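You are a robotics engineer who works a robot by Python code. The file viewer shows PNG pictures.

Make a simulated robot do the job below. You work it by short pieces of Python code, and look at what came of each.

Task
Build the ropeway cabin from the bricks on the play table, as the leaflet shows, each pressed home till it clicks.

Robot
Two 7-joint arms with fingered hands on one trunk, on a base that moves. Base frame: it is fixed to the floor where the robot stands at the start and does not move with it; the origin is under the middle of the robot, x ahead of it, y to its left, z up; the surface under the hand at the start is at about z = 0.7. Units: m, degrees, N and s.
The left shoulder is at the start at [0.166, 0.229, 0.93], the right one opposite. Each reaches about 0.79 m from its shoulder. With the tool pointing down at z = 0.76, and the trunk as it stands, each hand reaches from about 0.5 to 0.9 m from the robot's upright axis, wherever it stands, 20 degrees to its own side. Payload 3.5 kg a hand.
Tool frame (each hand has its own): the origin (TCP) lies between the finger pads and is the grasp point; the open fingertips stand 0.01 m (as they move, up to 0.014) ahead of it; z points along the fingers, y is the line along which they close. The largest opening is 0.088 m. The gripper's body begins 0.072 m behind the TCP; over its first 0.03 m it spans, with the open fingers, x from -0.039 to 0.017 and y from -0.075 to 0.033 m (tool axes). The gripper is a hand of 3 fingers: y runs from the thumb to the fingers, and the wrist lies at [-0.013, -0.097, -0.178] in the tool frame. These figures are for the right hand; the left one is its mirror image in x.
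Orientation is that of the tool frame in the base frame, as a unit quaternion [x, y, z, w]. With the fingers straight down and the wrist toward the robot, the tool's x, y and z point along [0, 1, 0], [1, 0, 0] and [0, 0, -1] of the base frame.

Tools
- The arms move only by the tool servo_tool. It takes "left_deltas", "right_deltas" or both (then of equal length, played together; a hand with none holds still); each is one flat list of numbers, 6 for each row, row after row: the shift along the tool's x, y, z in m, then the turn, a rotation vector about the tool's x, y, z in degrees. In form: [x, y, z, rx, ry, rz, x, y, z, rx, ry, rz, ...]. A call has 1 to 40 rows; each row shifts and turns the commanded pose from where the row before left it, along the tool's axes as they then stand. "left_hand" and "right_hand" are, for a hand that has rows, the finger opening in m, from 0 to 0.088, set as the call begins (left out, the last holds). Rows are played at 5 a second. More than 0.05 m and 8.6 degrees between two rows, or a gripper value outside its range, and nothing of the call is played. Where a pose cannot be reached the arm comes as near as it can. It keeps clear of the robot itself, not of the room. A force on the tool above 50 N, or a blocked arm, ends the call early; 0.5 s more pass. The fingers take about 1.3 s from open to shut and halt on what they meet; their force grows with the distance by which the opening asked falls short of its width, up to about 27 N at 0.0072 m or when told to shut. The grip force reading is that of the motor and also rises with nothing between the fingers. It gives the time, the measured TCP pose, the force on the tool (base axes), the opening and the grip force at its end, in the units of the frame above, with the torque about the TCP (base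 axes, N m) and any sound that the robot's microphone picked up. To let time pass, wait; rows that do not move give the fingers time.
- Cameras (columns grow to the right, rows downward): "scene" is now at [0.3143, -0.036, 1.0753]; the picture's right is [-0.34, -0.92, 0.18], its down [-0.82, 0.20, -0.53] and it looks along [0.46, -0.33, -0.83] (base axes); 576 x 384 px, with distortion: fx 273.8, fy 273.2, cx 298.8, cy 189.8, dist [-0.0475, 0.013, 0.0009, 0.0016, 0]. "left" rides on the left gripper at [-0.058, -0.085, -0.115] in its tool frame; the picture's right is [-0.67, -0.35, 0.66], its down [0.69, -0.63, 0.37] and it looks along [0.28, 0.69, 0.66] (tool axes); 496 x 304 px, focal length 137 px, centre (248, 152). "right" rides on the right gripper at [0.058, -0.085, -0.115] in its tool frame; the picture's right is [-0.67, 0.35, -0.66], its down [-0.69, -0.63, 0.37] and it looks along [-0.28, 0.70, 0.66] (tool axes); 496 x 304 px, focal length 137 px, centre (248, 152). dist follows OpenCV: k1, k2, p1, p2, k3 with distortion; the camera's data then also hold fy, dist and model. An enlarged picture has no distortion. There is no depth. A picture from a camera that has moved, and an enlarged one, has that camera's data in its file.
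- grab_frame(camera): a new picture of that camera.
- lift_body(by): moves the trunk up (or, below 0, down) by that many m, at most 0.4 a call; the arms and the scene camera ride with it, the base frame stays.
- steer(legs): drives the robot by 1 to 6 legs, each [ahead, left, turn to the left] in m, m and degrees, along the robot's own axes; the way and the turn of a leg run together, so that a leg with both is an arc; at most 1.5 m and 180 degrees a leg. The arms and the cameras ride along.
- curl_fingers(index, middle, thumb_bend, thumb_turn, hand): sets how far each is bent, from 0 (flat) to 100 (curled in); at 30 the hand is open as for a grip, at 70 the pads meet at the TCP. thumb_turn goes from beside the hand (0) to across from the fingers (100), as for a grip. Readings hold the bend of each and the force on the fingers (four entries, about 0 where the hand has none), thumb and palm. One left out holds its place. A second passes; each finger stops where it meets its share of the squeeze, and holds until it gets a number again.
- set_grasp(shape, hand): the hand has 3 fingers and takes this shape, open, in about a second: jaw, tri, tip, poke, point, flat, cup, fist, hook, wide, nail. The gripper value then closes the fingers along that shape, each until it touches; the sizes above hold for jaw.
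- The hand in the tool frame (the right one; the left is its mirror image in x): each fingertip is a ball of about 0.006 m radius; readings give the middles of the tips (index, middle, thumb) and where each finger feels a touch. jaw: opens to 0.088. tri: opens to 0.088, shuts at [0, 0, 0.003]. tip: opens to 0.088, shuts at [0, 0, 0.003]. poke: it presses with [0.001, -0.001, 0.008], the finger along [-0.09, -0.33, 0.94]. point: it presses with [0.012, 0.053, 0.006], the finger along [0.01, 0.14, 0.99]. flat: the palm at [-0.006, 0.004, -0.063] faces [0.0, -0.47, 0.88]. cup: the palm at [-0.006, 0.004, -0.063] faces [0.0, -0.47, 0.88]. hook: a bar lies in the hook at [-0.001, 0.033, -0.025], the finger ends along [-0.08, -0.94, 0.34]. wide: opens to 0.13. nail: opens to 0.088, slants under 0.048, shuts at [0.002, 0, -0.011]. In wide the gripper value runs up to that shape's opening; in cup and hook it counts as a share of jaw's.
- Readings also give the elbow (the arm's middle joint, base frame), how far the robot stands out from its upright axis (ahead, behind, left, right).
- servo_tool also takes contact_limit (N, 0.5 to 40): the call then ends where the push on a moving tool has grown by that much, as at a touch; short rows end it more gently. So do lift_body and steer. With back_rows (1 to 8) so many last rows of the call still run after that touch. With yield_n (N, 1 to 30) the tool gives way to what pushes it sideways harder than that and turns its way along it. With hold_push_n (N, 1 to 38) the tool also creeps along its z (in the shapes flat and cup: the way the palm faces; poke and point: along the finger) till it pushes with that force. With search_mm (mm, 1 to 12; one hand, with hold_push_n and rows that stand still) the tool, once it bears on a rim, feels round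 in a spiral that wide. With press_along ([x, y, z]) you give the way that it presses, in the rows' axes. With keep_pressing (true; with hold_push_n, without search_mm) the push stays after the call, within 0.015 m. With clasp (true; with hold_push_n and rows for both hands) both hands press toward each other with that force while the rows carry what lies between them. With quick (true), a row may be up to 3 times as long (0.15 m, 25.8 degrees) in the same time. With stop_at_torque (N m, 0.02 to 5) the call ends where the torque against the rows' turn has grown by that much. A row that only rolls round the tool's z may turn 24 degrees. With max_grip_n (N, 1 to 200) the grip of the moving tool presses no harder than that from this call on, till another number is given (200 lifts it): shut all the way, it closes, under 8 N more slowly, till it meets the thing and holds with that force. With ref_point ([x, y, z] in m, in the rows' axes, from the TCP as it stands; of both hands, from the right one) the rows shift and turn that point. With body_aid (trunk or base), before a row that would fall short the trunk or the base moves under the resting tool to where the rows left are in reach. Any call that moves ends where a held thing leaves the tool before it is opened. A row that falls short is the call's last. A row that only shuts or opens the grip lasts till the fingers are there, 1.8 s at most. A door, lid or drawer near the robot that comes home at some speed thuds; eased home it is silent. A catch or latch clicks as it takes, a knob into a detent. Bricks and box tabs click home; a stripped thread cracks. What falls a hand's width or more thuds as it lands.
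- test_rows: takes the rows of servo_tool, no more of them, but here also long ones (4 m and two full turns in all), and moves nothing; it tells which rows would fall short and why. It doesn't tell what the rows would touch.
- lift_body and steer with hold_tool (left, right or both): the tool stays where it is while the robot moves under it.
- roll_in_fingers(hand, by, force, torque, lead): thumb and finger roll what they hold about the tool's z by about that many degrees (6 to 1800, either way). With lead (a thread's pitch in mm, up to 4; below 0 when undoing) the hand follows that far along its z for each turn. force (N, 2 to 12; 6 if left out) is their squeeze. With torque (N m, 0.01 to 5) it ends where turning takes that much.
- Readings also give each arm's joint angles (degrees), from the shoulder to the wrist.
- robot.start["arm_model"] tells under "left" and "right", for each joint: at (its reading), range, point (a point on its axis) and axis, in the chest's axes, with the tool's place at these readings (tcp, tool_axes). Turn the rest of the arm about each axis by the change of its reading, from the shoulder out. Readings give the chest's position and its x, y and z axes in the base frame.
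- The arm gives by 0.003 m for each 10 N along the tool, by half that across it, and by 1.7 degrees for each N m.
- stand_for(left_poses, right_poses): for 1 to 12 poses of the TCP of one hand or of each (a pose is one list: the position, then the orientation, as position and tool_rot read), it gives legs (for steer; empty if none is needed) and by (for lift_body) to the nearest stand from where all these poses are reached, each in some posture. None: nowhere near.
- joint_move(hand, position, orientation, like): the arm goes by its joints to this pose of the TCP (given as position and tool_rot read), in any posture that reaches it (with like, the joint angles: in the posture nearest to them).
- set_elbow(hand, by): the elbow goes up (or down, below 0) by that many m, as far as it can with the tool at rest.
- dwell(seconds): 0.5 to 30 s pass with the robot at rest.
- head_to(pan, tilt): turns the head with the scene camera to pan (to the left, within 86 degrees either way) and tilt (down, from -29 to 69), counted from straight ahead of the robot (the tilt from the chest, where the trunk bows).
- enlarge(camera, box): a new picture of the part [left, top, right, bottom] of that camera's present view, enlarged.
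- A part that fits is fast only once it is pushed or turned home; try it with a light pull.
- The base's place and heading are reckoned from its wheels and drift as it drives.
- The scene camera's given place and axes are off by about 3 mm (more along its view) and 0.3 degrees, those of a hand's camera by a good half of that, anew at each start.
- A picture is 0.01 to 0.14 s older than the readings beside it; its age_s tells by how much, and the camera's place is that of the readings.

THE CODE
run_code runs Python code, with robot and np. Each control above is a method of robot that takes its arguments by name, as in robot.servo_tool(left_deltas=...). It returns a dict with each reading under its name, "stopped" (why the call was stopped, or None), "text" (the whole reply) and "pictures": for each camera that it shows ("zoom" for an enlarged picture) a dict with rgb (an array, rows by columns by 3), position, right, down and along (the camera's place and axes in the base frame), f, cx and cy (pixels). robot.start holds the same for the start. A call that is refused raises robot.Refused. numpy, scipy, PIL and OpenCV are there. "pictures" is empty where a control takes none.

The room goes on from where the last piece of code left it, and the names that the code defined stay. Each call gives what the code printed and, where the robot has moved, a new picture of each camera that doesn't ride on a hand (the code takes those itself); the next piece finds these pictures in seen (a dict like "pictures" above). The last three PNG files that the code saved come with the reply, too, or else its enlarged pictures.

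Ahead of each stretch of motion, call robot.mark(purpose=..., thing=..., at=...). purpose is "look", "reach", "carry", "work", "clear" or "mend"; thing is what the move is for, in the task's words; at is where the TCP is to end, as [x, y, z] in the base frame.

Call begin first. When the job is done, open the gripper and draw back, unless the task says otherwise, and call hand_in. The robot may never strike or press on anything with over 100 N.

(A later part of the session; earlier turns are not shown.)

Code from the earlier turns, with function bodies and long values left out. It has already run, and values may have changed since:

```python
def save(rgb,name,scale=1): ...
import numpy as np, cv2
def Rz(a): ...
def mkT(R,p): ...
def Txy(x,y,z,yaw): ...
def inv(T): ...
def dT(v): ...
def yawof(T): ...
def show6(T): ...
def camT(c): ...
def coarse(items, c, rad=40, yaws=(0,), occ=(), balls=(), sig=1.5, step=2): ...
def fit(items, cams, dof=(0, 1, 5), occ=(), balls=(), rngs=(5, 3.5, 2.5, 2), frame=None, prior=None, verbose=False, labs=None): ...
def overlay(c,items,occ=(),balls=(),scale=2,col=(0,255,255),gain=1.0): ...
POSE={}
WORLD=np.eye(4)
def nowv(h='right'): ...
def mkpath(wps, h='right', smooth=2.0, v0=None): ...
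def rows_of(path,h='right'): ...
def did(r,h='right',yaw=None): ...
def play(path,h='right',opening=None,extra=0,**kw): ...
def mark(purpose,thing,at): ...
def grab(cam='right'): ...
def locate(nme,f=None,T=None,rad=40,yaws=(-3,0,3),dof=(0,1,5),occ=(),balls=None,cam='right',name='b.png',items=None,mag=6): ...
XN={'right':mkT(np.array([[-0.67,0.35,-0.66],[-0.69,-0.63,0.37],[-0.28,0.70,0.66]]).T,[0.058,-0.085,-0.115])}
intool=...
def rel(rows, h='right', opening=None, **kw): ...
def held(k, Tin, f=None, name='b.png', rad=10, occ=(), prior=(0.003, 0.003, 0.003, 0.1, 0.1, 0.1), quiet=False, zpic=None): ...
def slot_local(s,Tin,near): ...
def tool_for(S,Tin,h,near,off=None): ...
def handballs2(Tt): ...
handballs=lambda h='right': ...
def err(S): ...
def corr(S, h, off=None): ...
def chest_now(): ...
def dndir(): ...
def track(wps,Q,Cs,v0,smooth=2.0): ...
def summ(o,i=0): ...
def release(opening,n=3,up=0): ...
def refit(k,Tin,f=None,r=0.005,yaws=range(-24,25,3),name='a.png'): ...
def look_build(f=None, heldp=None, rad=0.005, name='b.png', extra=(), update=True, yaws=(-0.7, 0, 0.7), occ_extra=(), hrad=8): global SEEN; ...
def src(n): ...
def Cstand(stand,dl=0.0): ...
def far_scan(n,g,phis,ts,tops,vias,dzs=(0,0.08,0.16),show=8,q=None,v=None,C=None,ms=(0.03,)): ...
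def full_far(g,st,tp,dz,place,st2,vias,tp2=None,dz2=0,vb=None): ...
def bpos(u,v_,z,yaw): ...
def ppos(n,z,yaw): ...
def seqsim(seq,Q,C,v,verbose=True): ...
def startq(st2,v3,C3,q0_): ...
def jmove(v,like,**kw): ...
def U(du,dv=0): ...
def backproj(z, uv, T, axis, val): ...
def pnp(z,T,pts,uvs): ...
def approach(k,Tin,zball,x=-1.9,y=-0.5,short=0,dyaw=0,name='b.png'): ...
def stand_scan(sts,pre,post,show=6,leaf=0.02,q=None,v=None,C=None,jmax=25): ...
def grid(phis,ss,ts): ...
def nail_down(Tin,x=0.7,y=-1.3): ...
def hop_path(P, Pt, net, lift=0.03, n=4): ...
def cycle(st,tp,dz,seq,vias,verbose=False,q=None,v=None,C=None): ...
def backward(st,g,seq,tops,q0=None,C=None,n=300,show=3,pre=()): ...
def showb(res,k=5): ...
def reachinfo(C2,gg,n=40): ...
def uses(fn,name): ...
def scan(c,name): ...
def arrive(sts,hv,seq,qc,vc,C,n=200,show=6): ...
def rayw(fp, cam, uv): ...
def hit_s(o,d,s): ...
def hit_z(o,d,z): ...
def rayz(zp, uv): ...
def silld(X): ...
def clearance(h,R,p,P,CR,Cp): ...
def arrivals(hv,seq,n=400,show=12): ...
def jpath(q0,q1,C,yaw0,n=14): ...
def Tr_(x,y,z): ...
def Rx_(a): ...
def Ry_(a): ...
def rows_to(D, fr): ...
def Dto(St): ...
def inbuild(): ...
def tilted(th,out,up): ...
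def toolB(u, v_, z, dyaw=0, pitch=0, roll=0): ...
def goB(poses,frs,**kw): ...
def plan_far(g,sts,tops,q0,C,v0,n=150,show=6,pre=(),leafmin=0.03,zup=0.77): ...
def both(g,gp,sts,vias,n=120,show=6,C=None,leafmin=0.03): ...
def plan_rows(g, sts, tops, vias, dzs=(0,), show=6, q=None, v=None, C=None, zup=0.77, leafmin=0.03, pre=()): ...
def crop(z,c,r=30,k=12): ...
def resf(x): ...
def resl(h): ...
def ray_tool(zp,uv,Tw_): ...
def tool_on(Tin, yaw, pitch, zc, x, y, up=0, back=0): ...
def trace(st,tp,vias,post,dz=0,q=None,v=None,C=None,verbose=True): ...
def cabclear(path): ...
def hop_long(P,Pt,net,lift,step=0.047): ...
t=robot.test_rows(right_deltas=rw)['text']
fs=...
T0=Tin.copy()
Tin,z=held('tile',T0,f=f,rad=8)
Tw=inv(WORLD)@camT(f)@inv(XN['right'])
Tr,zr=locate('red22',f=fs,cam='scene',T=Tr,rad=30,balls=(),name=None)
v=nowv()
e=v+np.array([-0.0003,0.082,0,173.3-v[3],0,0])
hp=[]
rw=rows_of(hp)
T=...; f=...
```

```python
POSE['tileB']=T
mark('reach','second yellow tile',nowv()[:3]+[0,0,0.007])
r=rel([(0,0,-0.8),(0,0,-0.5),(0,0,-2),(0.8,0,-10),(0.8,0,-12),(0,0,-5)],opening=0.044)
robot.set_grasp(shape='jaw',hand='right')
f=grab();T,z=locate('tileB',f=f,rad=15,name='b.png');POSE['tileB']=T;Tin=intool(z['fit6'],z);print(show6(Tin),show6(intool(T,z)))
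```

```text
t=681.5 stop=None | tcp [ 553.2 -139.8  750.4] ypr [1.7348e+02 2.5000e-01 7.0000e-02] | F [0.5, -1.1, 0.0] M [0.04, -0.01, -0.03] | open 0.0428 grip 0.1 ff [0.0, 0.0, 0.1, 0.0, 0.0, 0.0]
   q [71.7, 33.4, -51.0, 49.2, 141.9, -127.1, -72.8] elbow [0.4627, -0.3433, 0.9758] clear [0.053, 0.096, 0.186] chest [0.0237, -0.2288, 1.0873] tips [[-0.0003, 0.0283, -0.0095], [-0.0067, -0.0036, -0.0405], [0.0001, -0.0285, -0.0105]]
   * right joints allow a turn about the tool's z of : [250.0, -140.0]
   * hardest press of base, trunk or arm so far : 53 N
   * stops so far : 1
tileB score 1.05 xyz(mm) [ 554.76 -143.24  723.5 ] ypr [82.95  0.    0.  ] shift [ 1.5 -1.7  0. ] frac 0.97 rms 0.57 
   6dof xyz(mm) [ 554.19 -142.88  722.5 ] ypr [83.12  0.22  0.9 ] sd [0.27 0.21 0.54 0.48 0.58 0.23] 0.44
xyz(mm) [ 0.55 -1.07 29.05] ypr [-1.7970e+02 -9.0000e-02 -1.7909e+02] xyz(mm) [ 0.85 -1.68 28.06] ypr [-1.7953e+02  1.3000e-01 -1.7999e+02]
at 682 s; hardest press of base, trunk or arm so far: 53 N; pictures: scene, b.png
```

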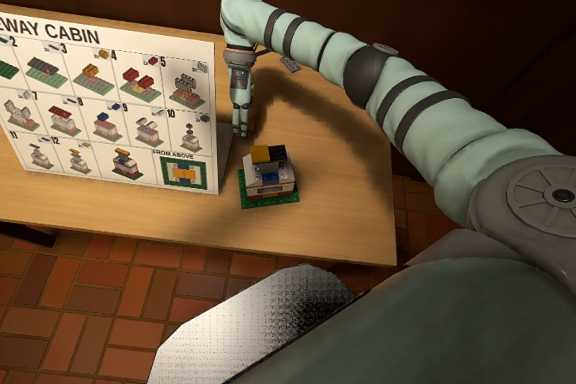

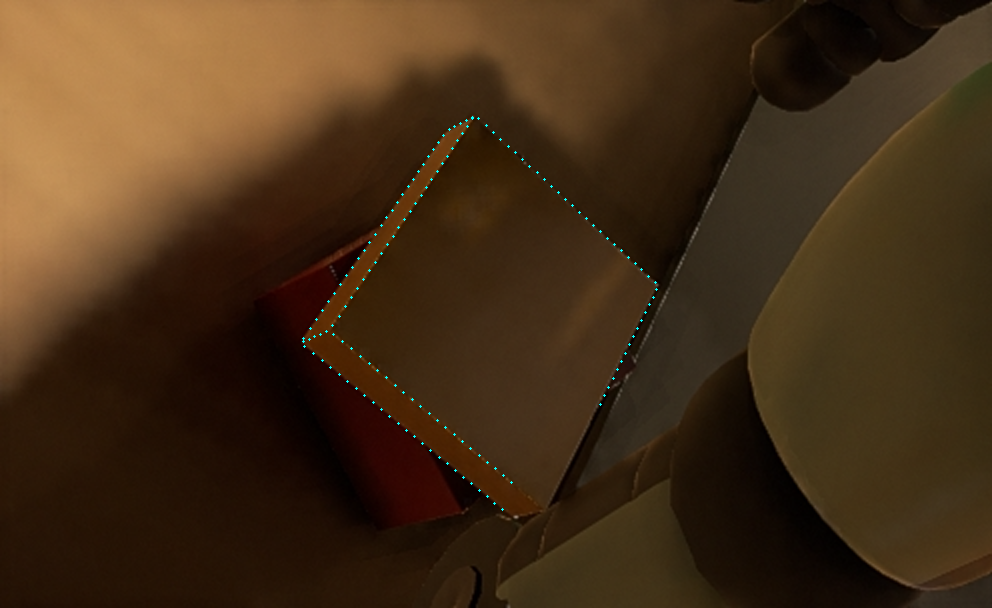

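```python
d=np.array([0.7+2.0,-1.4+0.9,28.6-7.0,0,0,0.3])
r=rel([d*[0.4,0.4,0.15,0,0,0.4],d*[0.4,0.4,0.3,0,0,0.4],d*[0.2,0.2,0.35,0,0,0.2],d*[0,0,0.2,0,0,0]],opening=0.048)
Tin=inv(dT(np.r_[d[:3]/1000,np.radians(d[3:])]))@Tin
Tin,z=held('tile',Tin)
```

```text
t=683.7 stop=None | tcp [ 553.7 -144.2  730. ] ypr [1.7341e+02 8.0000e-02 8.0000e-02] | F [-0.4, 0.2, -0.2] M [0.02, 0.03, 0.02] | open 0.0511 grip 0.0 ff [0.0, 0.0, 0.0, 0.0, 0.0, 0.0]
   q [70.3, 31.7, -50.4, 46.1, 138.7, -125.6, -76.5] elbow [0.4575, -0.3411, 0.9683] clear [0.064, 0.076, 0.182] chest [0.0237, -0.229, 1.0873] tips [[0.006, 0.0319, 0.0037], [-0.0091, 0.0298, 0.0033], [0.0005, -0.0309, 0.0032]]
   * right joints allow a turn about the tool's z of : [250.0, -140.0]
   * hardest press of base, trunk or arm so far : 53 N
   * stops so far : 1
held tile xyz(mm) [-3.96  0.47  8.88] ypr [-1.7992e+02 -1.0000e-02 -1.7844e+02] sd [0.4  0.31 0.65 0.43 0.61 0.25] frac 1.03 rms 0.51
at 684 s; hardest press of base, trunk or arm so far: 53 N; pictures: scene, b.png
```

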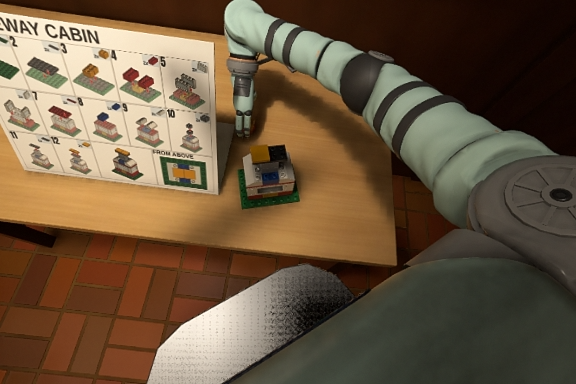

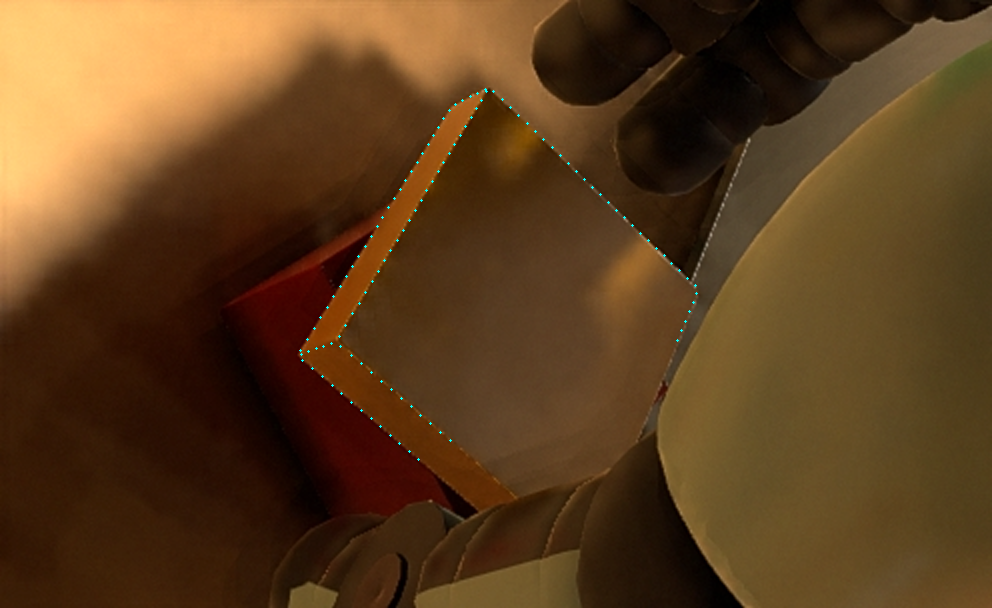

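```python
r=rel([(-1.2,0.6,1.6)]+[(0,0,0)]*3,opening=0,max_grip_n=10)
Tin[:3,3]=[-0.0027,-0.001,0.007]
Tin,z=held('tile',Tin)
S=slot_local('tR',Tin,189);tv=tool_for(S,Tin,0.016,189,off=U(1.0));print(tv);tv[4:]=0
v=nowv();C,q=chest_now()
wp=[np.r_[w,0,0] for w in [(v[0],v[1],0.738,v[3]),(0.551,-0.153,0.765,174),(0.52,-0.20,0.83,179),(0.467,-0.215,0.872,185),(tv[0]+0.010,tv[1]-0.002,0.874,tv[3]-0.5)]]+[tv]
o,p=track(wp,q[None],C[None],v);print(len(p),summ(o),cabclear(p).round(3))
print(robot.test_rows(right_deltas=rows_of(p))['text'])
```

```text
t=685.0 stop=None | tcp [ 555.  -143.7  728.8] ypr [1.7341e+02 8.0000e-02 8.0000e-02] | F [0.3, -0.1, 1.7] M [0.03, -0.01, 0.02] | open 0.0259 grip 9.5 ff [1.9, 0.2, 0.1, 0.0, 1.8, 0.0]
   q [70.5, 31.2, -50.4, 45.3, 138.4, -125.5, -77.0] elbow [0.4549, -0.3379, 0.9664] clear [0.065, 0.075, 0.181] chest [0.0235, -0.229, 1.0874] tips [[0.0053, 0.0183, 0.0052], [-0.0093, 0.0184, 0.0043], [0.0, -0.0235, 0.0027]]
   * left_mean force : [-0.16, -0.1, 0.3]
   * right_mean force : [-0.1, 0.08, 0.23]
   * right_touch : [[0.0045, 0.0143, 0.0049], None, [-0.0006, -0.0184, 0.003]]
   * right joints allow a turn about the tool's z of : [250.0, -140.0]
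   * hardest press of base, trunk or arm so far : 53 N
   * stops so far : 1
held tile xyz(mm) [-2.58 -2.65  6.59] ypr [-179.14    1.29 -179.08] sd [0.58 0.42 0.94 0.48 0.84 0.31] frac 1.03 rms 0.34
[  0.40463253  -0.21698662   0.86340653 190.39663006   0.89820136
   1.30851135]
8 err 0.000 leaf 0.041 self 0.185 wall 0.085 mar 2 j4 34 jump 12 q [  68.   58.  -52.  110.  159. -125.  -50.] elbow z 1.02 [ 0.068  0.059  0.049  0.034  0.026 -0.001 -0.01  -0.015]
every row is in reach
right fingertips at the last pose, as now bent (base frame): [[0.386, -0.216, 0.859], [0.382, -0.202, 0.859], [0.426, -0.203, 0.86]]
at 685 s; hardest press of base, trunk or arm so far: 53 N; pictures: scene, b.png
```

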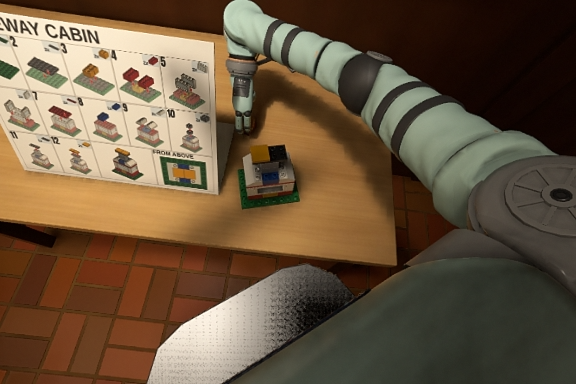

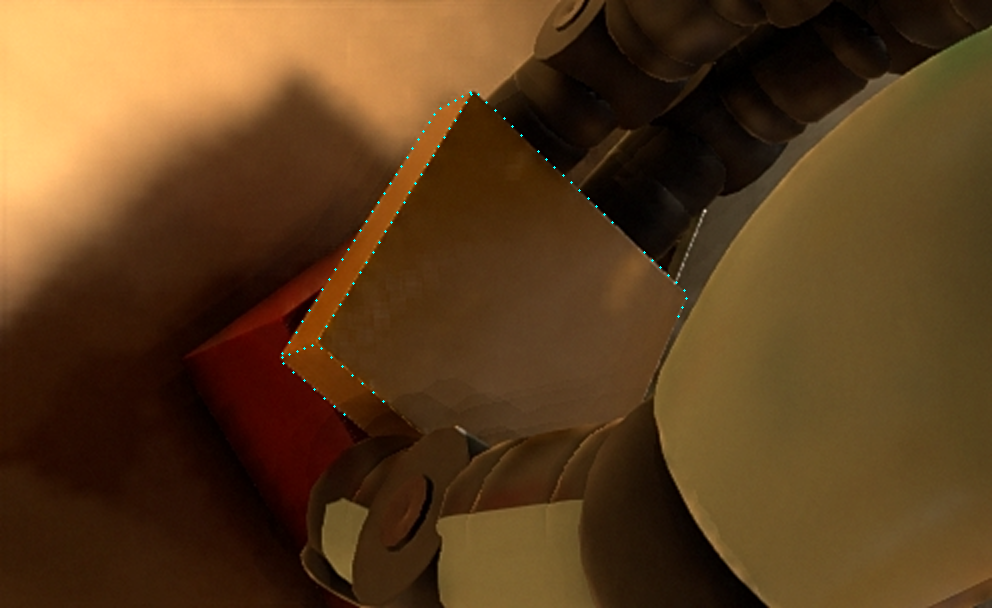

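```python
r=rel([(0,0,0)])
Tin,z=held('tile',Tin,rad=3)
ff=r['right_finger forces']
if ff[4]>7:
    S=slot_local('tR',Tin,189);tv=tool_for(S,Tin,0.016,189,off=U(1.0));tv[4:]=0;v=nowv()
    mark('carry','second yellow tile',[tv[0],tv[1],0.848])
    wp=[np.r_[w,0,0] for w in [(v[0],v[1],0.738,v[3]),(0.551,-0.153,0.765,174),(0.52,-0.20,0.83,179),(0.467,-0.215,0.870,185),(tv[0]+0.012,tv[1]-0.002,0.871,tv[3]-0.5)]]+[tv]
    r=play(mkpath(wp))
    look_build(grab(),heldp=('tile',Tin),rad=0.006,hrad=4);err(S)
    r=robot.enlarge(camera='scene',box=[225,115,305,185]);save(r['pictures']['zoom']['rgb'],'a.png')
```

```text
t=685.6 stop=None | tcp [ 555.1 -143.7  728.5] ypr [1.7341e+02 8.0000e-02 8.0000e-02] | F [-0.2, 0.3, 0.1] M [-0.03, -0.01, -0.04] | open 0.0267 grip 9.9 ff [6.4, 3.9, 0.0, 0.0, 10.2, 0.1]
   q [70.5, 31.2, -50.4, 45.3, 138.4, -125.5, -77.0] elbow [0.4549, -0.3379, 0.9664] clear [0.066, 0.074, 0.181] chest [0.0237, -0.229, 1.0873] tips [[0.0056, 0.018, 0.004], [-0.0091, 0.0177, 0.0033], [0.0, -0.0213, 0.0033]]
   * left_mean force : [0.13, -0.14, -0.22]
   * right_mean force : [0.09, -0.05, 0.01]
   * right_touch : [[0.0047, 0.0157, 0.0025], [-0.0087, 0.0137, 0.0029], [0.0001, -0.0174, 0.002]]
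   * right joints allow a turn about the tool's z of : [250.0, -140.0]
   * hardest press of base, trunk or arm so far : 53 N
   * stops so far : 1
held tile xyz(mm) [-2.15 -2.48  5.12] ypr [ 179.63   -2.23 -171.94] sd [0.62 0.46 0.95 0.64 0.95 0.34] frac 0.83 rms 0.58
t=687.6 stop=None | tcp [ 399.6 -214.9  863.3] ypr [1.8923e+02 7.0000e-02 9.0000e-02] | F [0.6, -0.2, 0.0] M [0.01, 0.0, 0.0] | open 0.0263 grip 10.1 ff [5.9, 4.0, 0.1, 0.1, 10.0, 0.0]
   q [68.2, 57.9, -52.8, 110.9, 157.4, -122.4, -49.9] elbow [0.478, -0.4642, 1.0208] clear [0.064, 0.209, 0.198] chest [0.0239, -0.2297, 1.0884] tips [[0.0056, 0.018, 0.004], [-0.0091, 0.0177, 0.0033], [0.0, -0.0204, 0.0026]]
   * right_touch : [[0.0055, 0.0153, 0.0031], [-0.0091, 0.0136, 0.003], [0.0002, -0.0175, 0.002]]
   * right joints allow a turn about the tool's z of : [110.0, -160.0]
   * hardest press of base, trunk or arm so far : 53 N
   * stops so far : 1
held tile xyz(mm) [-1.38 -2.73  4.81] ypr [ 179.65   -4.5  -171.15] sd [0.67 0.28 0.9  0.56 0.95 0.31] frac 0.77 rms 0.68
build score 0.88 xyz(mm) [ 403.34 -197.11  699.88] ypr [-8.041e+01 -1.800e-01  7.000e-02] moved [-0.7  0.2 -0.1] sd [0.08 0.05 0.15 0.03 0.03 0.03] frac 0.87 rms 0.71
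off slot: u 0.14 v -3.57 up 18.39 mm | tilt about u -9.04 about v -4.36 yaw -0.34 deg
at 688 s; hardest press of base, trunk or arm so far: 53 N; pictures: scene, b.png, a.png
```

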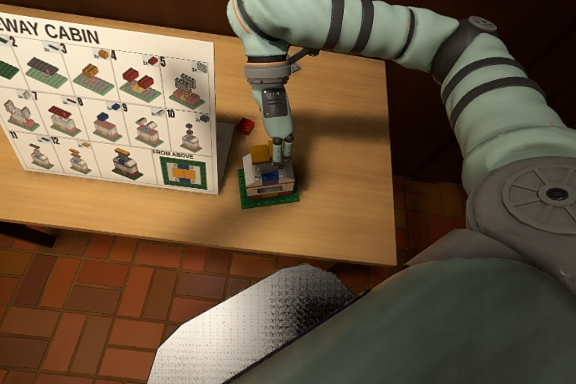

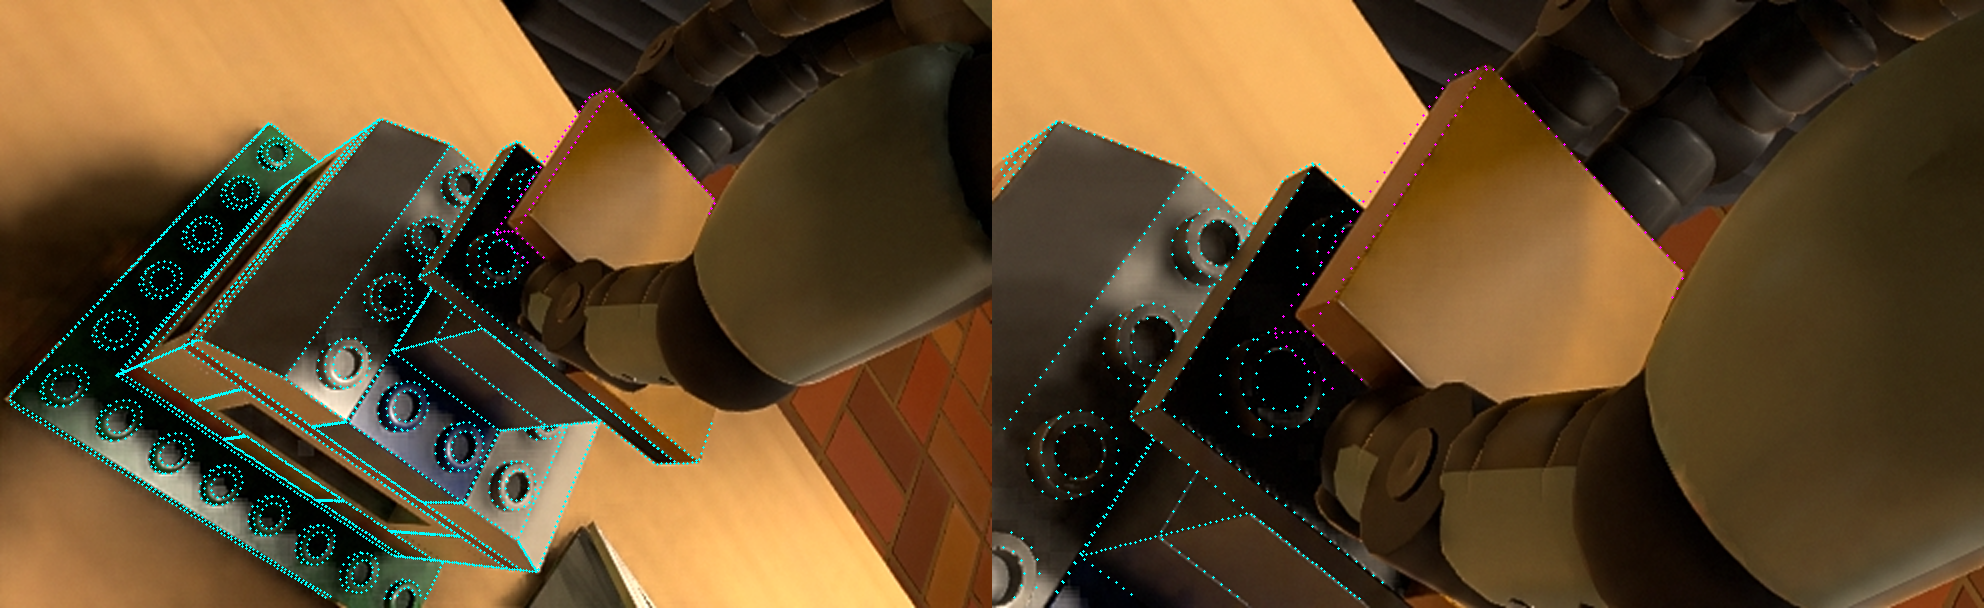

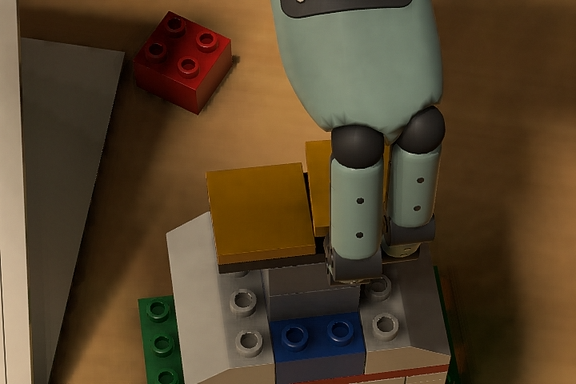

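```python
zh=SEEN['zs'][1];Tw=SEEN['Tw'];b=handballs2(Tw)
res=[]
for dx,dy,dz in [(-2.7,-1.2,6.5),(-3.5,-1.2,6.0),(-2.7,-1.0,5.0),(-3.5,-0.5,5.5),(-3,-1.5,4.5)]:
  for rx in (0,3):
    T0=mkT(Rz(180.5)@Rotation.from_euler('x',180+rx,degrees=True).as_matrix() if 'Rotation' in globals() else None,np.array([dx,dy,dz])/1000) if 'Rotation' in globals() else None
    if T0 is None:
        from scipy.spatial.transform import Rotation
        T0=mkT(Rz(180.5)@Rotation.from_euler('x',180+rx,degrees=True).as_matrix(),np.array([dx,dy,dz])/1000)
    T=Tw@T0
    M,sc=coarse([('tile',T)],zh,rad=8,yaws=(-2,0,2),balls=b,step=1);T=M@T
    M,info=fit([('tile',T)],[zh],dof=range(6),balls=b,prior=(.003,.003,.003,.1,.1,.1),rngs=(7,5,4,3,2.5,2));T=M@T
    res.append((info['frac'],info['rms'],inv(Tw)@T));print(info['frac'],info['rms'],show6(inv(Tw)@T))
res.sort(key=lambda x:-x[0]+x[1]*0.3);Tin=res[0][2]
save(overlay(zh,[('tile',Tw@Tin)],(),(),gain=1.6,scale=3)['rgb'],'a.png')
```

```text
1.05 0.32 xyz(mm) [-2.64 -0.96  5.79] ypr [-177.24   -0.9   179.56]
1.05 0.32 xyz(mm) [-2.64 -0.96  5.79] ypr [-177.24   -0.9   179.56]
1.05 0.31 xyz(mm) [-2.63 -0.99  5.75] ypr [-177.23   -0.9   179.54]
1.05 0.32 xyz(mm) [-2.62 -1.    5.74] ypr [-177.23   -0.91  179.54]
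1.05 0.32 xyz(mm) [-2.61 -1.03  5.7 ] ypr [-177.22   -0.91  179.51]
1.05 0.33 xyz(mm) [-2.6  -1.04  5.69] ypr [-177.22   -0.91  179.5 ]
1.05 0.31 xyz(mm) [-2.62 -1.02  5.72] ypr [-177.23   -0.91  179.52]
1.05 0.32 xyz(mm) [-2.61 -1.02  5.72] ypr [-177.23   -0.91  179.53]
1.05 0.32 xyz(mm) [-2.6  -1.05  5.68] ypr [-177.22   -0.91  179.49]
1.05 0.33 xyz(mm) [-2.6  -1.05  5.67] ypr [-177.22   -0.91  179.49]
at 688 s; hardest press of base, trunk or arm so far: 53 N; pictures: a.png
```

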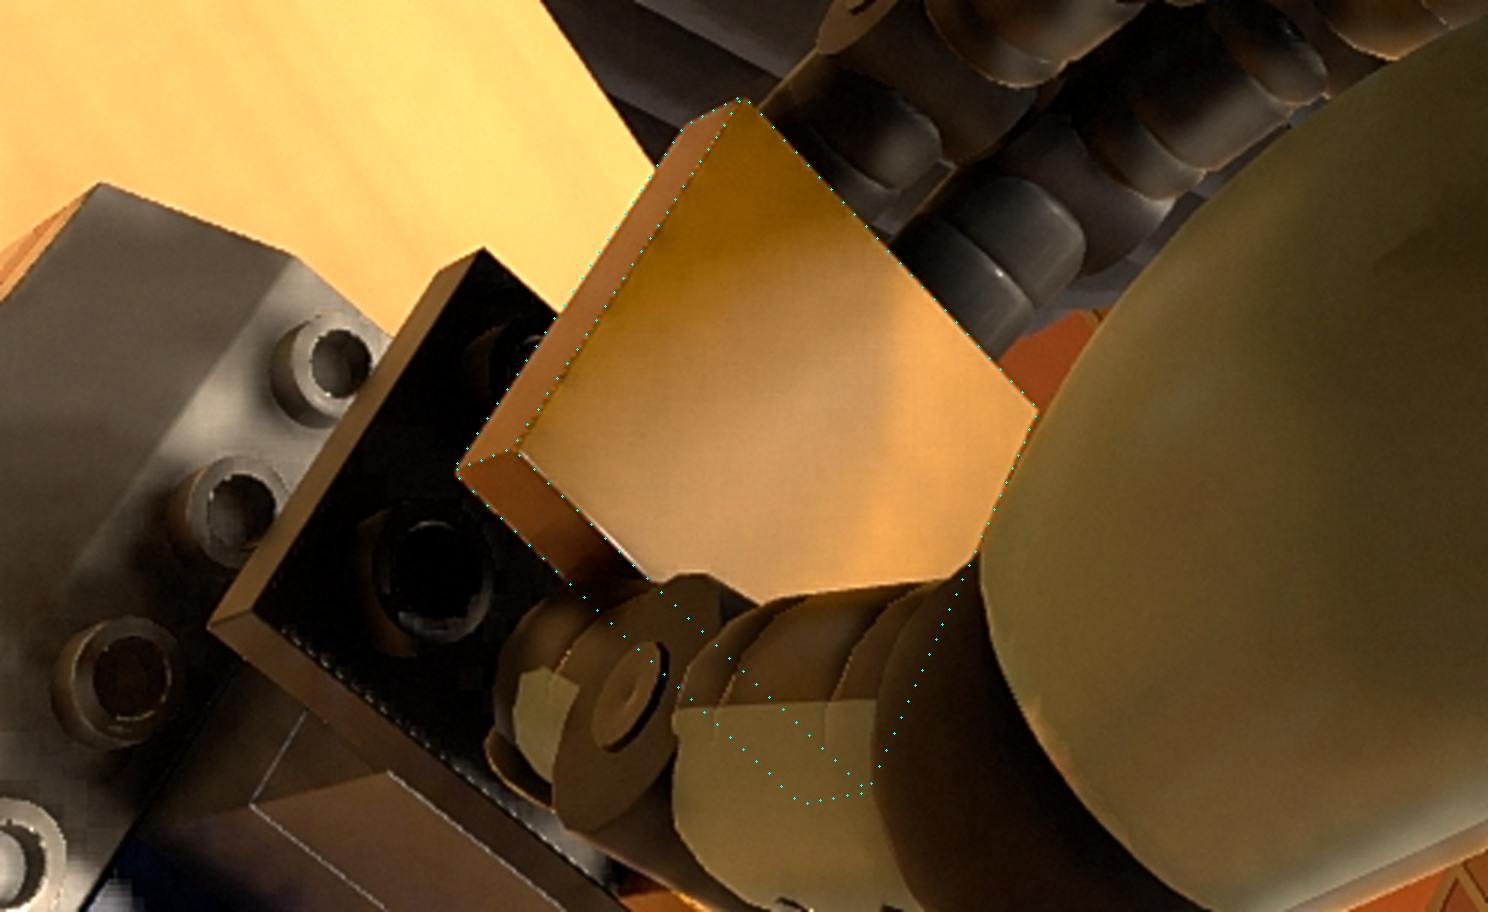

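```python
SEEN['Tin']=Tin;err(S)
c=corr(S,0.0080,off=U(1.0));print(c);c[3:5]=0
r=rel([c*[0.6,0.6,0.5,0,0,0.6],c*[0.4,0.4,0.5,0,0,0.4]])
look_build(grab(),heldp=('tile',Tin),rad=0.003,hrad=3);err(S)
```

```text
off slot: u -1.12 v -5.29 up 17.46 mm | tilt about u 0.24 about v -0.79 yaw -3.13 deg
[ 2.23860886 -5.51229774  9.46894534 -0.24984319 -0.77580306 -3.12730045]
t=688.5 stop=None | tcp [ 406.8 -217.1  853.4] ypr [1.9223e+02 2.3000e-01 1.1000e-01] | F [0.4, 0.0, 0.5] M [-0.04, -0.01, 0.01] | open 0.0263 grip 10.2 ff [5.8, 4.0, 0.1, 0.0, 10.0, 0.0]
   q [67.8, 57.2, -53.8, 109.3, 157.3, -124.7, -52.4] elbow [0.4749, -0.4633, 1.0179] clear [0.054, 0.199, 0.205] chest [0.0238, -0.2298, 1.0885] tips [[0.0056, 0.018, 0.004], [-0.0091, 0.0177, 0.0033], [0.0, -0.0204, 0.0026]]
   * right_touch : [[0.0049, 0.0147, 0.003], [-0.0092, 0.0138, 0.0029], [-0.001, -0.0176, 0.0022]]
   * right joints allow a turn about the tool's z of : [120.0, -160.0]
   * hardest press of base, trunk or arm so far : 53 N
   * stops so far : 1
held tile xyz(mm) [-2.84 -0.74  6.13] ypr [-177.23   -0.49  179.49] sd [0.76 0.25 0.99 0.69 0.7  0.26] frac 1.06 rms 0.37
build score 0.85 xyz(mm) [ 403.83 -197.65  699.64] ypr [-80.39  -0.14   0.16] moved [ 0.5 -0.5 -0.4] sd [0.08 0.05 0.14 0.03 0.03 0.03] frac 0.86 rms 0.7
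off slot: u 1.95 v -0.33 up 6.71 mm | tilt about u 0.49 about v -0.41 yaw -0.06 deg
at 688 s; hardest press of base, trunk or arm so far: 53 N; pictures: scene, b.png
```

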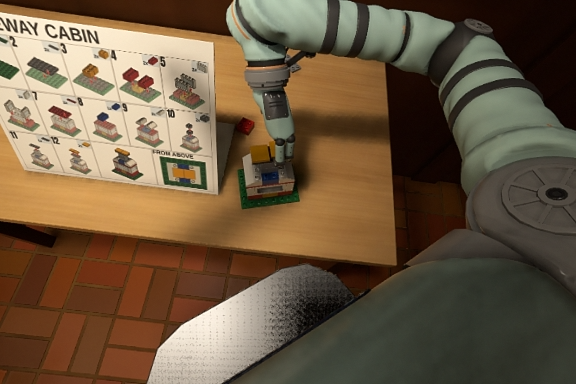

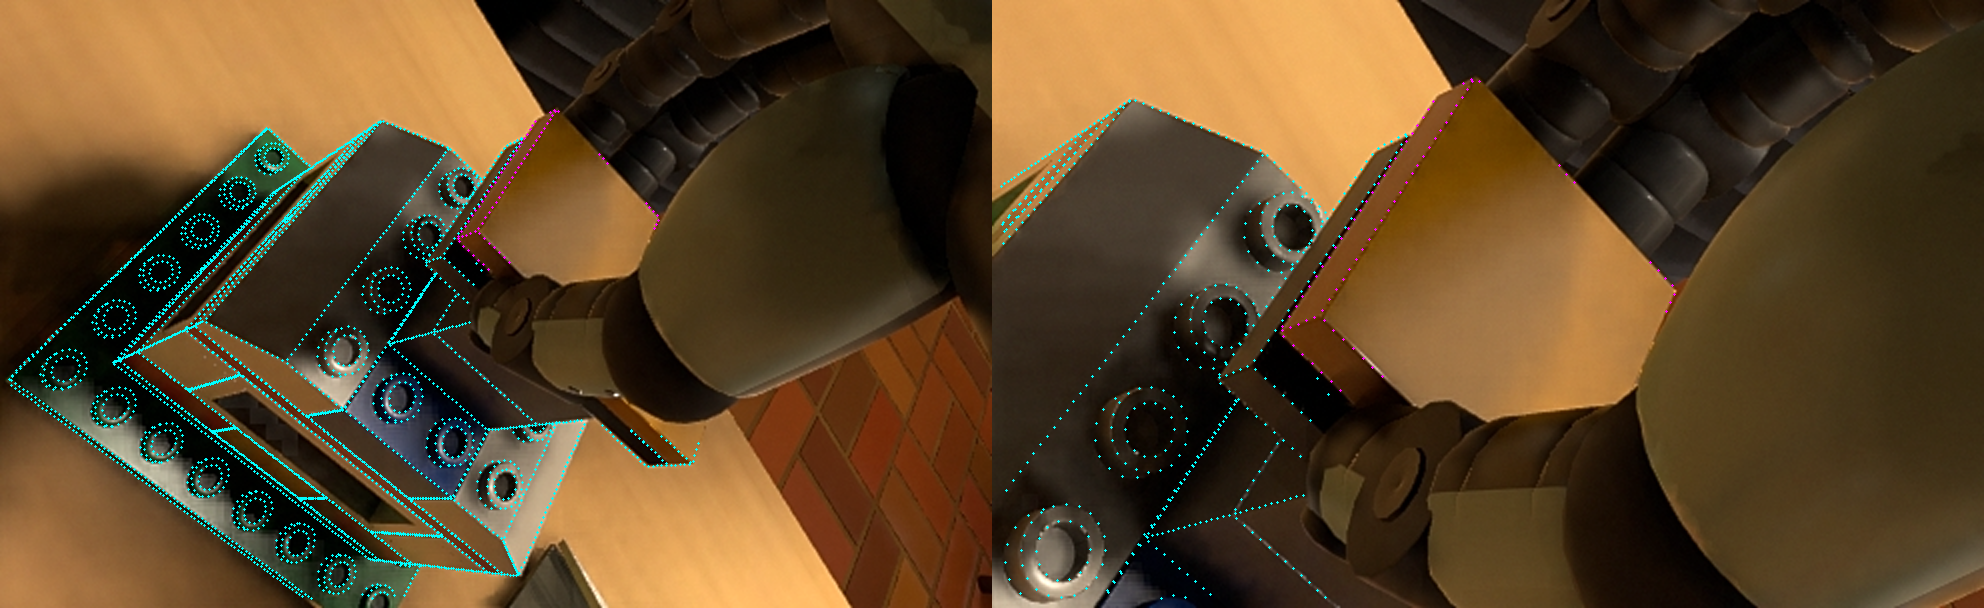

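```python
Tin=SEEN['Tin'];dn=np.r_[dndir(),0,0,0]
c=corr(S,0.0050,off=U(0.2));print(c);c[3:5]=0
r=rel([c*[0.3,0.5,0.8,0,0,0.5],c*[0.7,0.5,0.2,0,0,0.5]])
look_build(grab(),heldp=('tile',Tin),rad=0.003,hrad=3);err(S)
r=robot.enlarge(camera='scene',box=[245,130,305,175]);save(r['pictures']['zoom']['rgb'],'a.png')
```

```text
[-1.67870134 -0.46406709  1.72710526 -0.46744039 -0.43221152 -0.05505349]
t=689.2 stop=None | tcp [ 407.  -215.3  851.7] ypr [1.9223e+02 7.0000e-02 9.0000e-02] | F [-0.1, -0.1, 0.3] M [0.02, -0.02, 0.01] | open 0.0263 grip 9.7 ff [5.9, 4.1, 0.0, 0.1, 10.0, 0.0]
   q [67.9, 56.7, -54.0, 108.6, 157.2, -124.9, -52.7] elbow [0.4758, -0.4607, 1.0165] clear [0.052, 0.198, 0.207] chest [0.0239, -0.2297, 1.0885] tips [[0.0056, 0.018, 0.004], [-0.0091, 0.0177, 0.0033], [0.0, -0.0204, 0.0026]]
   * right_touch : [[0.0049, 0.0152, 0.003], [-0.0093, 0.0136, 0.0026], [-0.0006, -0.0168, 0.002]]
   * right joints allow a turn about the tool's z of : [120.0, -160.0]
   * hardest press of base, trunk or arm so far : 53 N
   * stops so far : 1
held tile xyz(mm) [-2.57 -1.07  5.7 ] ypr [-177.23   -0.94  179.45] sd [0.69 0.21 0.89 0.51 0.66 0.24] frac 1.06 rms 0.31
build score 0.86 xyz(mm) [ 404.12 -196.2   701.07] ypr [-8.051e+01 -8.000e-02  5.000e-02] moved [0.3 1.5 1.1] sd [0.09 0.05 0.14 0.03 0.03 0.03] frac 0.86 rms 0.69
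off slot: u 0.41 v 1.69 up 5.73 mm | tilt about u 0.43 about v -0.82 yaw -0.06 deg
at 689 s; hardest press of base, trunk or arm so far: 53 N; pictures: scene, b.png, a.png
```

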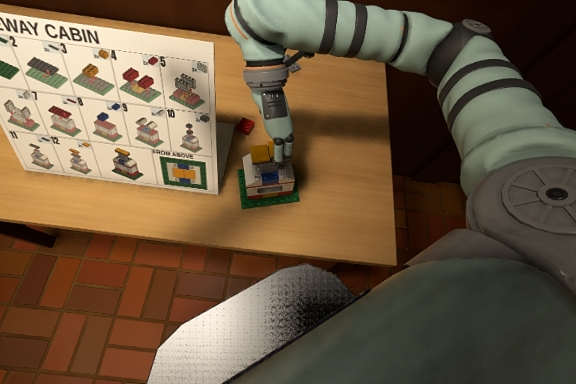

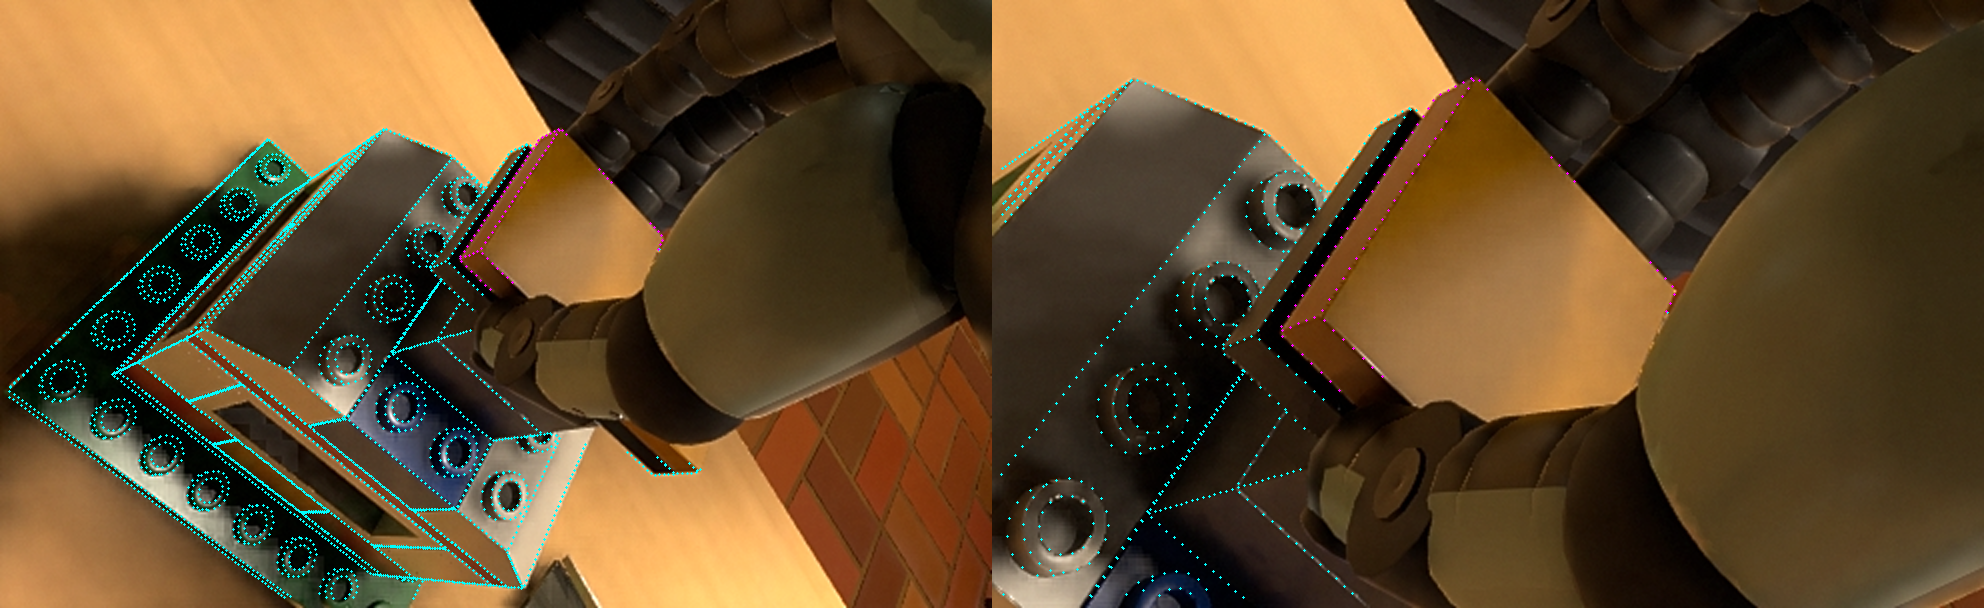

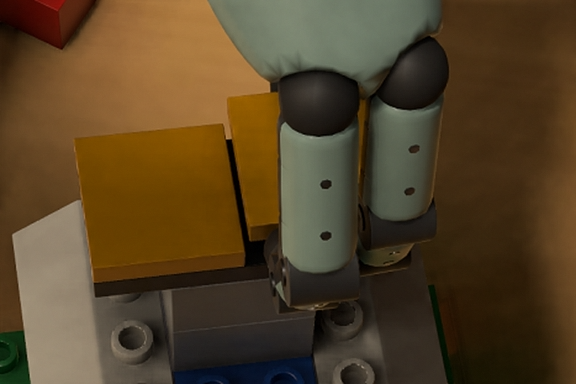

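```python
Tin=SEEN['Tin']
mark('work','second yellow tile',[0.406,-0.215,0.848])
c=corr(S,0.0046,off=U(0.2));print(c);c[3:]=0;c[1]*=0.85
r=rel([c,dn*1.0,dn*1.0])
look_build(grab(),heldp=('tile',Tin),rad=0.003,hrad=3);err(S)
```

```text
[-0.19972165  1.63094304  1.16428717 -0.39600326 -0.83816383 -0.05695463]
t=690.0 stop=None | tcp [ 406.2 -215.8  848.3] ypr [1.9232e+02 7.0000e-02 9.0000e-02] | F [-0.6, 0.0, 1.1] M [0.0, 0.02, 0.04] | open 0.0262 grip 9.5 ff [5.9, 4.3, 0.0, 0.1, 9.9, 0.1]
   q [67.5, 56.5, -54.0, 108.7, 156.7, -124.6, -52.8] elbow [0.4742, -0.4586, 1.0134] clear [0.05, 0.194, 0.206] chest [0.0237, -0.2297, 1.0885] tips [[0.0056, 0.018, 0.004], [-0.0091, 0.0177, 0.0033], [0.0, -0.0204, 0.0026]]
   * right_touch : [[0.0052, 0.015, 0.0031], [-0.0087, 0.0138, 0.0027], [-0.0001, -0.0163, 0.0021]]
   * right joints allow a turn about the tool's z of : [120.0, -160.0]
   * hardest press of base, trunk or arm so far : 53 N
   * stops so far : 1
held tile xyz(mm) [-2.45 -1.38  5.07] ypr [-177.29    0.46  179.6 ] sd [0.71 0.22 0.93 0.53 0.66 0.25] frac 1.04 rms 0.26
build score 0.85 xyz(mm) [ 403.95 -195.5   700.87] ypr [-8.042e+01 -4.000e-02  1.400e-01] moved [-0.2  0.7  0.9] sd [0.09 0.05 0.14 0.03 0.03 0.03] frac 0.86 rms 0.7
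off slot: u 0.26 v 0.66 up 3.77 mm | tilt about u 0.29 about v 0.58 yaw 0.03 deg
at 690 s; hardest press of base, trunk or arm so far: 53 N; pictures: scene, b.png
```

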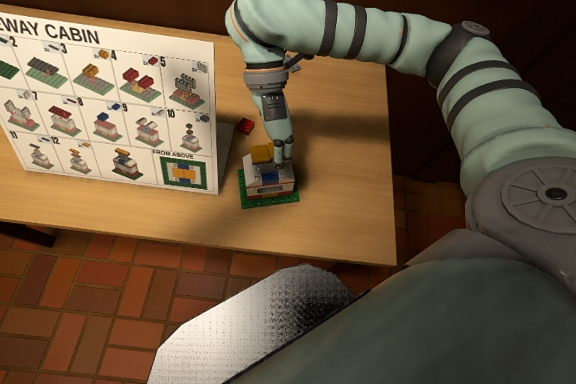

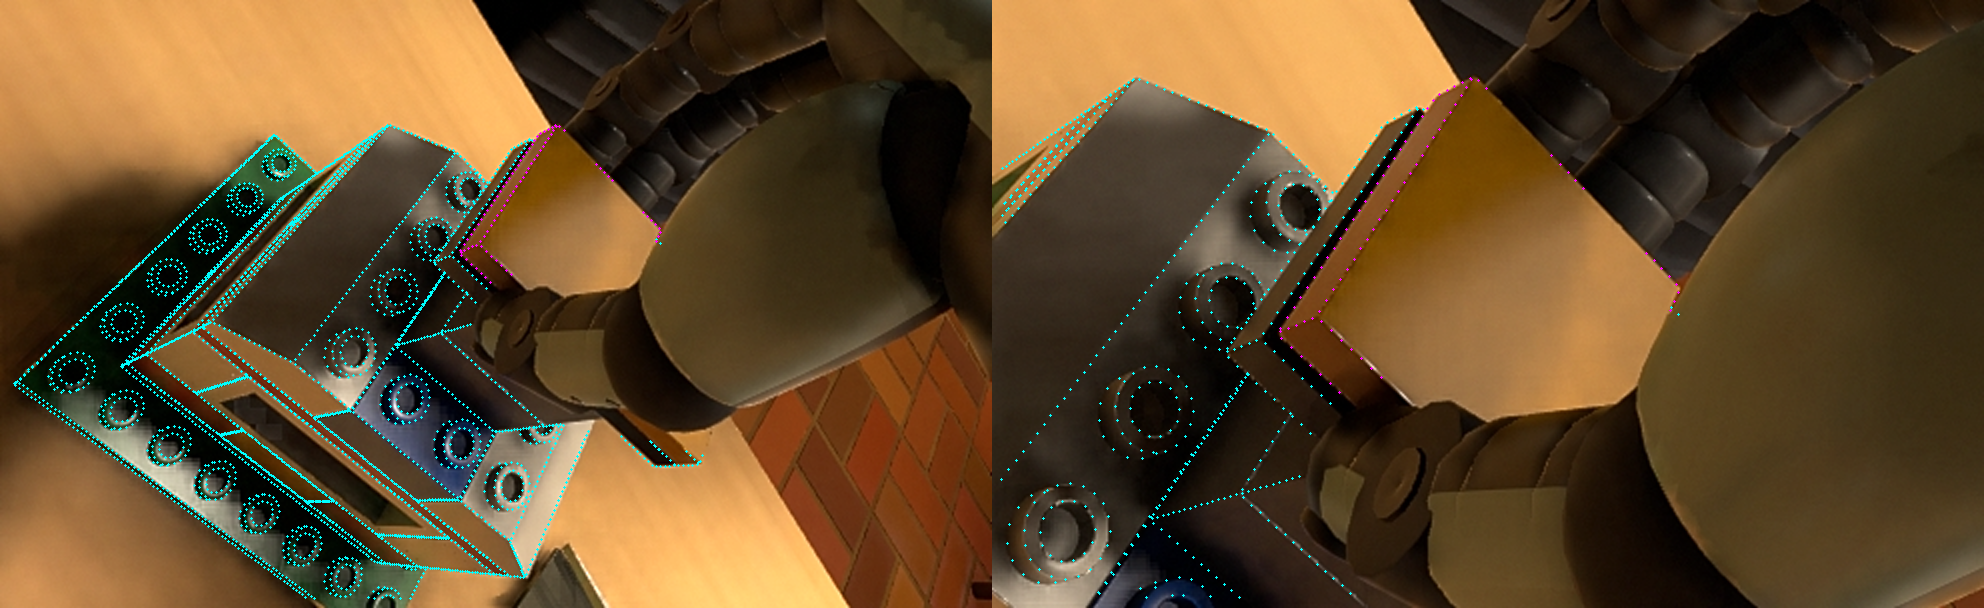

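```python
r=rel([dn*0.6+[0,0.4,0,0,0,0],dn*0.7])
look_build(grab(),heldp=('tile',Tin),rad=0.003,hrad=3);err(S)
r=robot.enlarge(camera='scene',box=[245,130,305,175]);save(r['pictures']['zoom']['rgb'],'a.png')
```

```text
t=690.7 stop=None | tcp [ 406.6 -215.9  847.7] ypr [1.9223e+02 7.0000e-02 9.0000e-02] | F [0.6, -0.8, 5.0] M [0.0, -0.01, 0.02] | open 0.0251 grip 10.6 ff [5.4, 4.6, 0.1, 0.0, 10.9, 0.0]
   q [67.3, 56.5, -53.9, 108.8, 156.4, -124.5, -52.9] elbow [0.4787, -0.459, 1.0135] clear [0.05, 0.194, 0.206] chest [0.0235, -0.2301, 1.0872] tips [[0.0056, 0.018, 0.004], [-0.0106, 0.0177, 0.0033], [0.0008, -0.0209, 0.0031]]
   * right_touch : [[0.0046, 0.0136, 0.003], [-0.0098, 0.0143, 0.0027], [0.0001, -0.0181, 0.003]]
   * right joints allow a turn about the tool's z of : [120.0, -160.0]
   * hardest press of base, trunk or arm so far : 53 N
   * stops so far : 1
held tile xyz(mm) [-3.05 -0.98  5.36] ypr [-177.69   -0.37 -178.72] sd [0.79 0.24 1.02 0.6  0.75 0.28] frac 1.05 rms 0.36
build score 0.84 xyz(mm) [ 404.8  -196.93  700.59] ypr [-80.49  -0.15   0.16] moved [ 0.9 -1.4  0.6] sd [0.08 0.04 0.13 0.03 0.03 0.03] frac 0.87 rms 0.69
off slot: u -0.29 v -0.36 up 2.37 mm | tilt about u -1.36 about v -0.24 yaw 0.43 deg
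at 691 s; hardest press of base, trunk or arm so far: 53 N; pictures: scene, b.png, a.png
```

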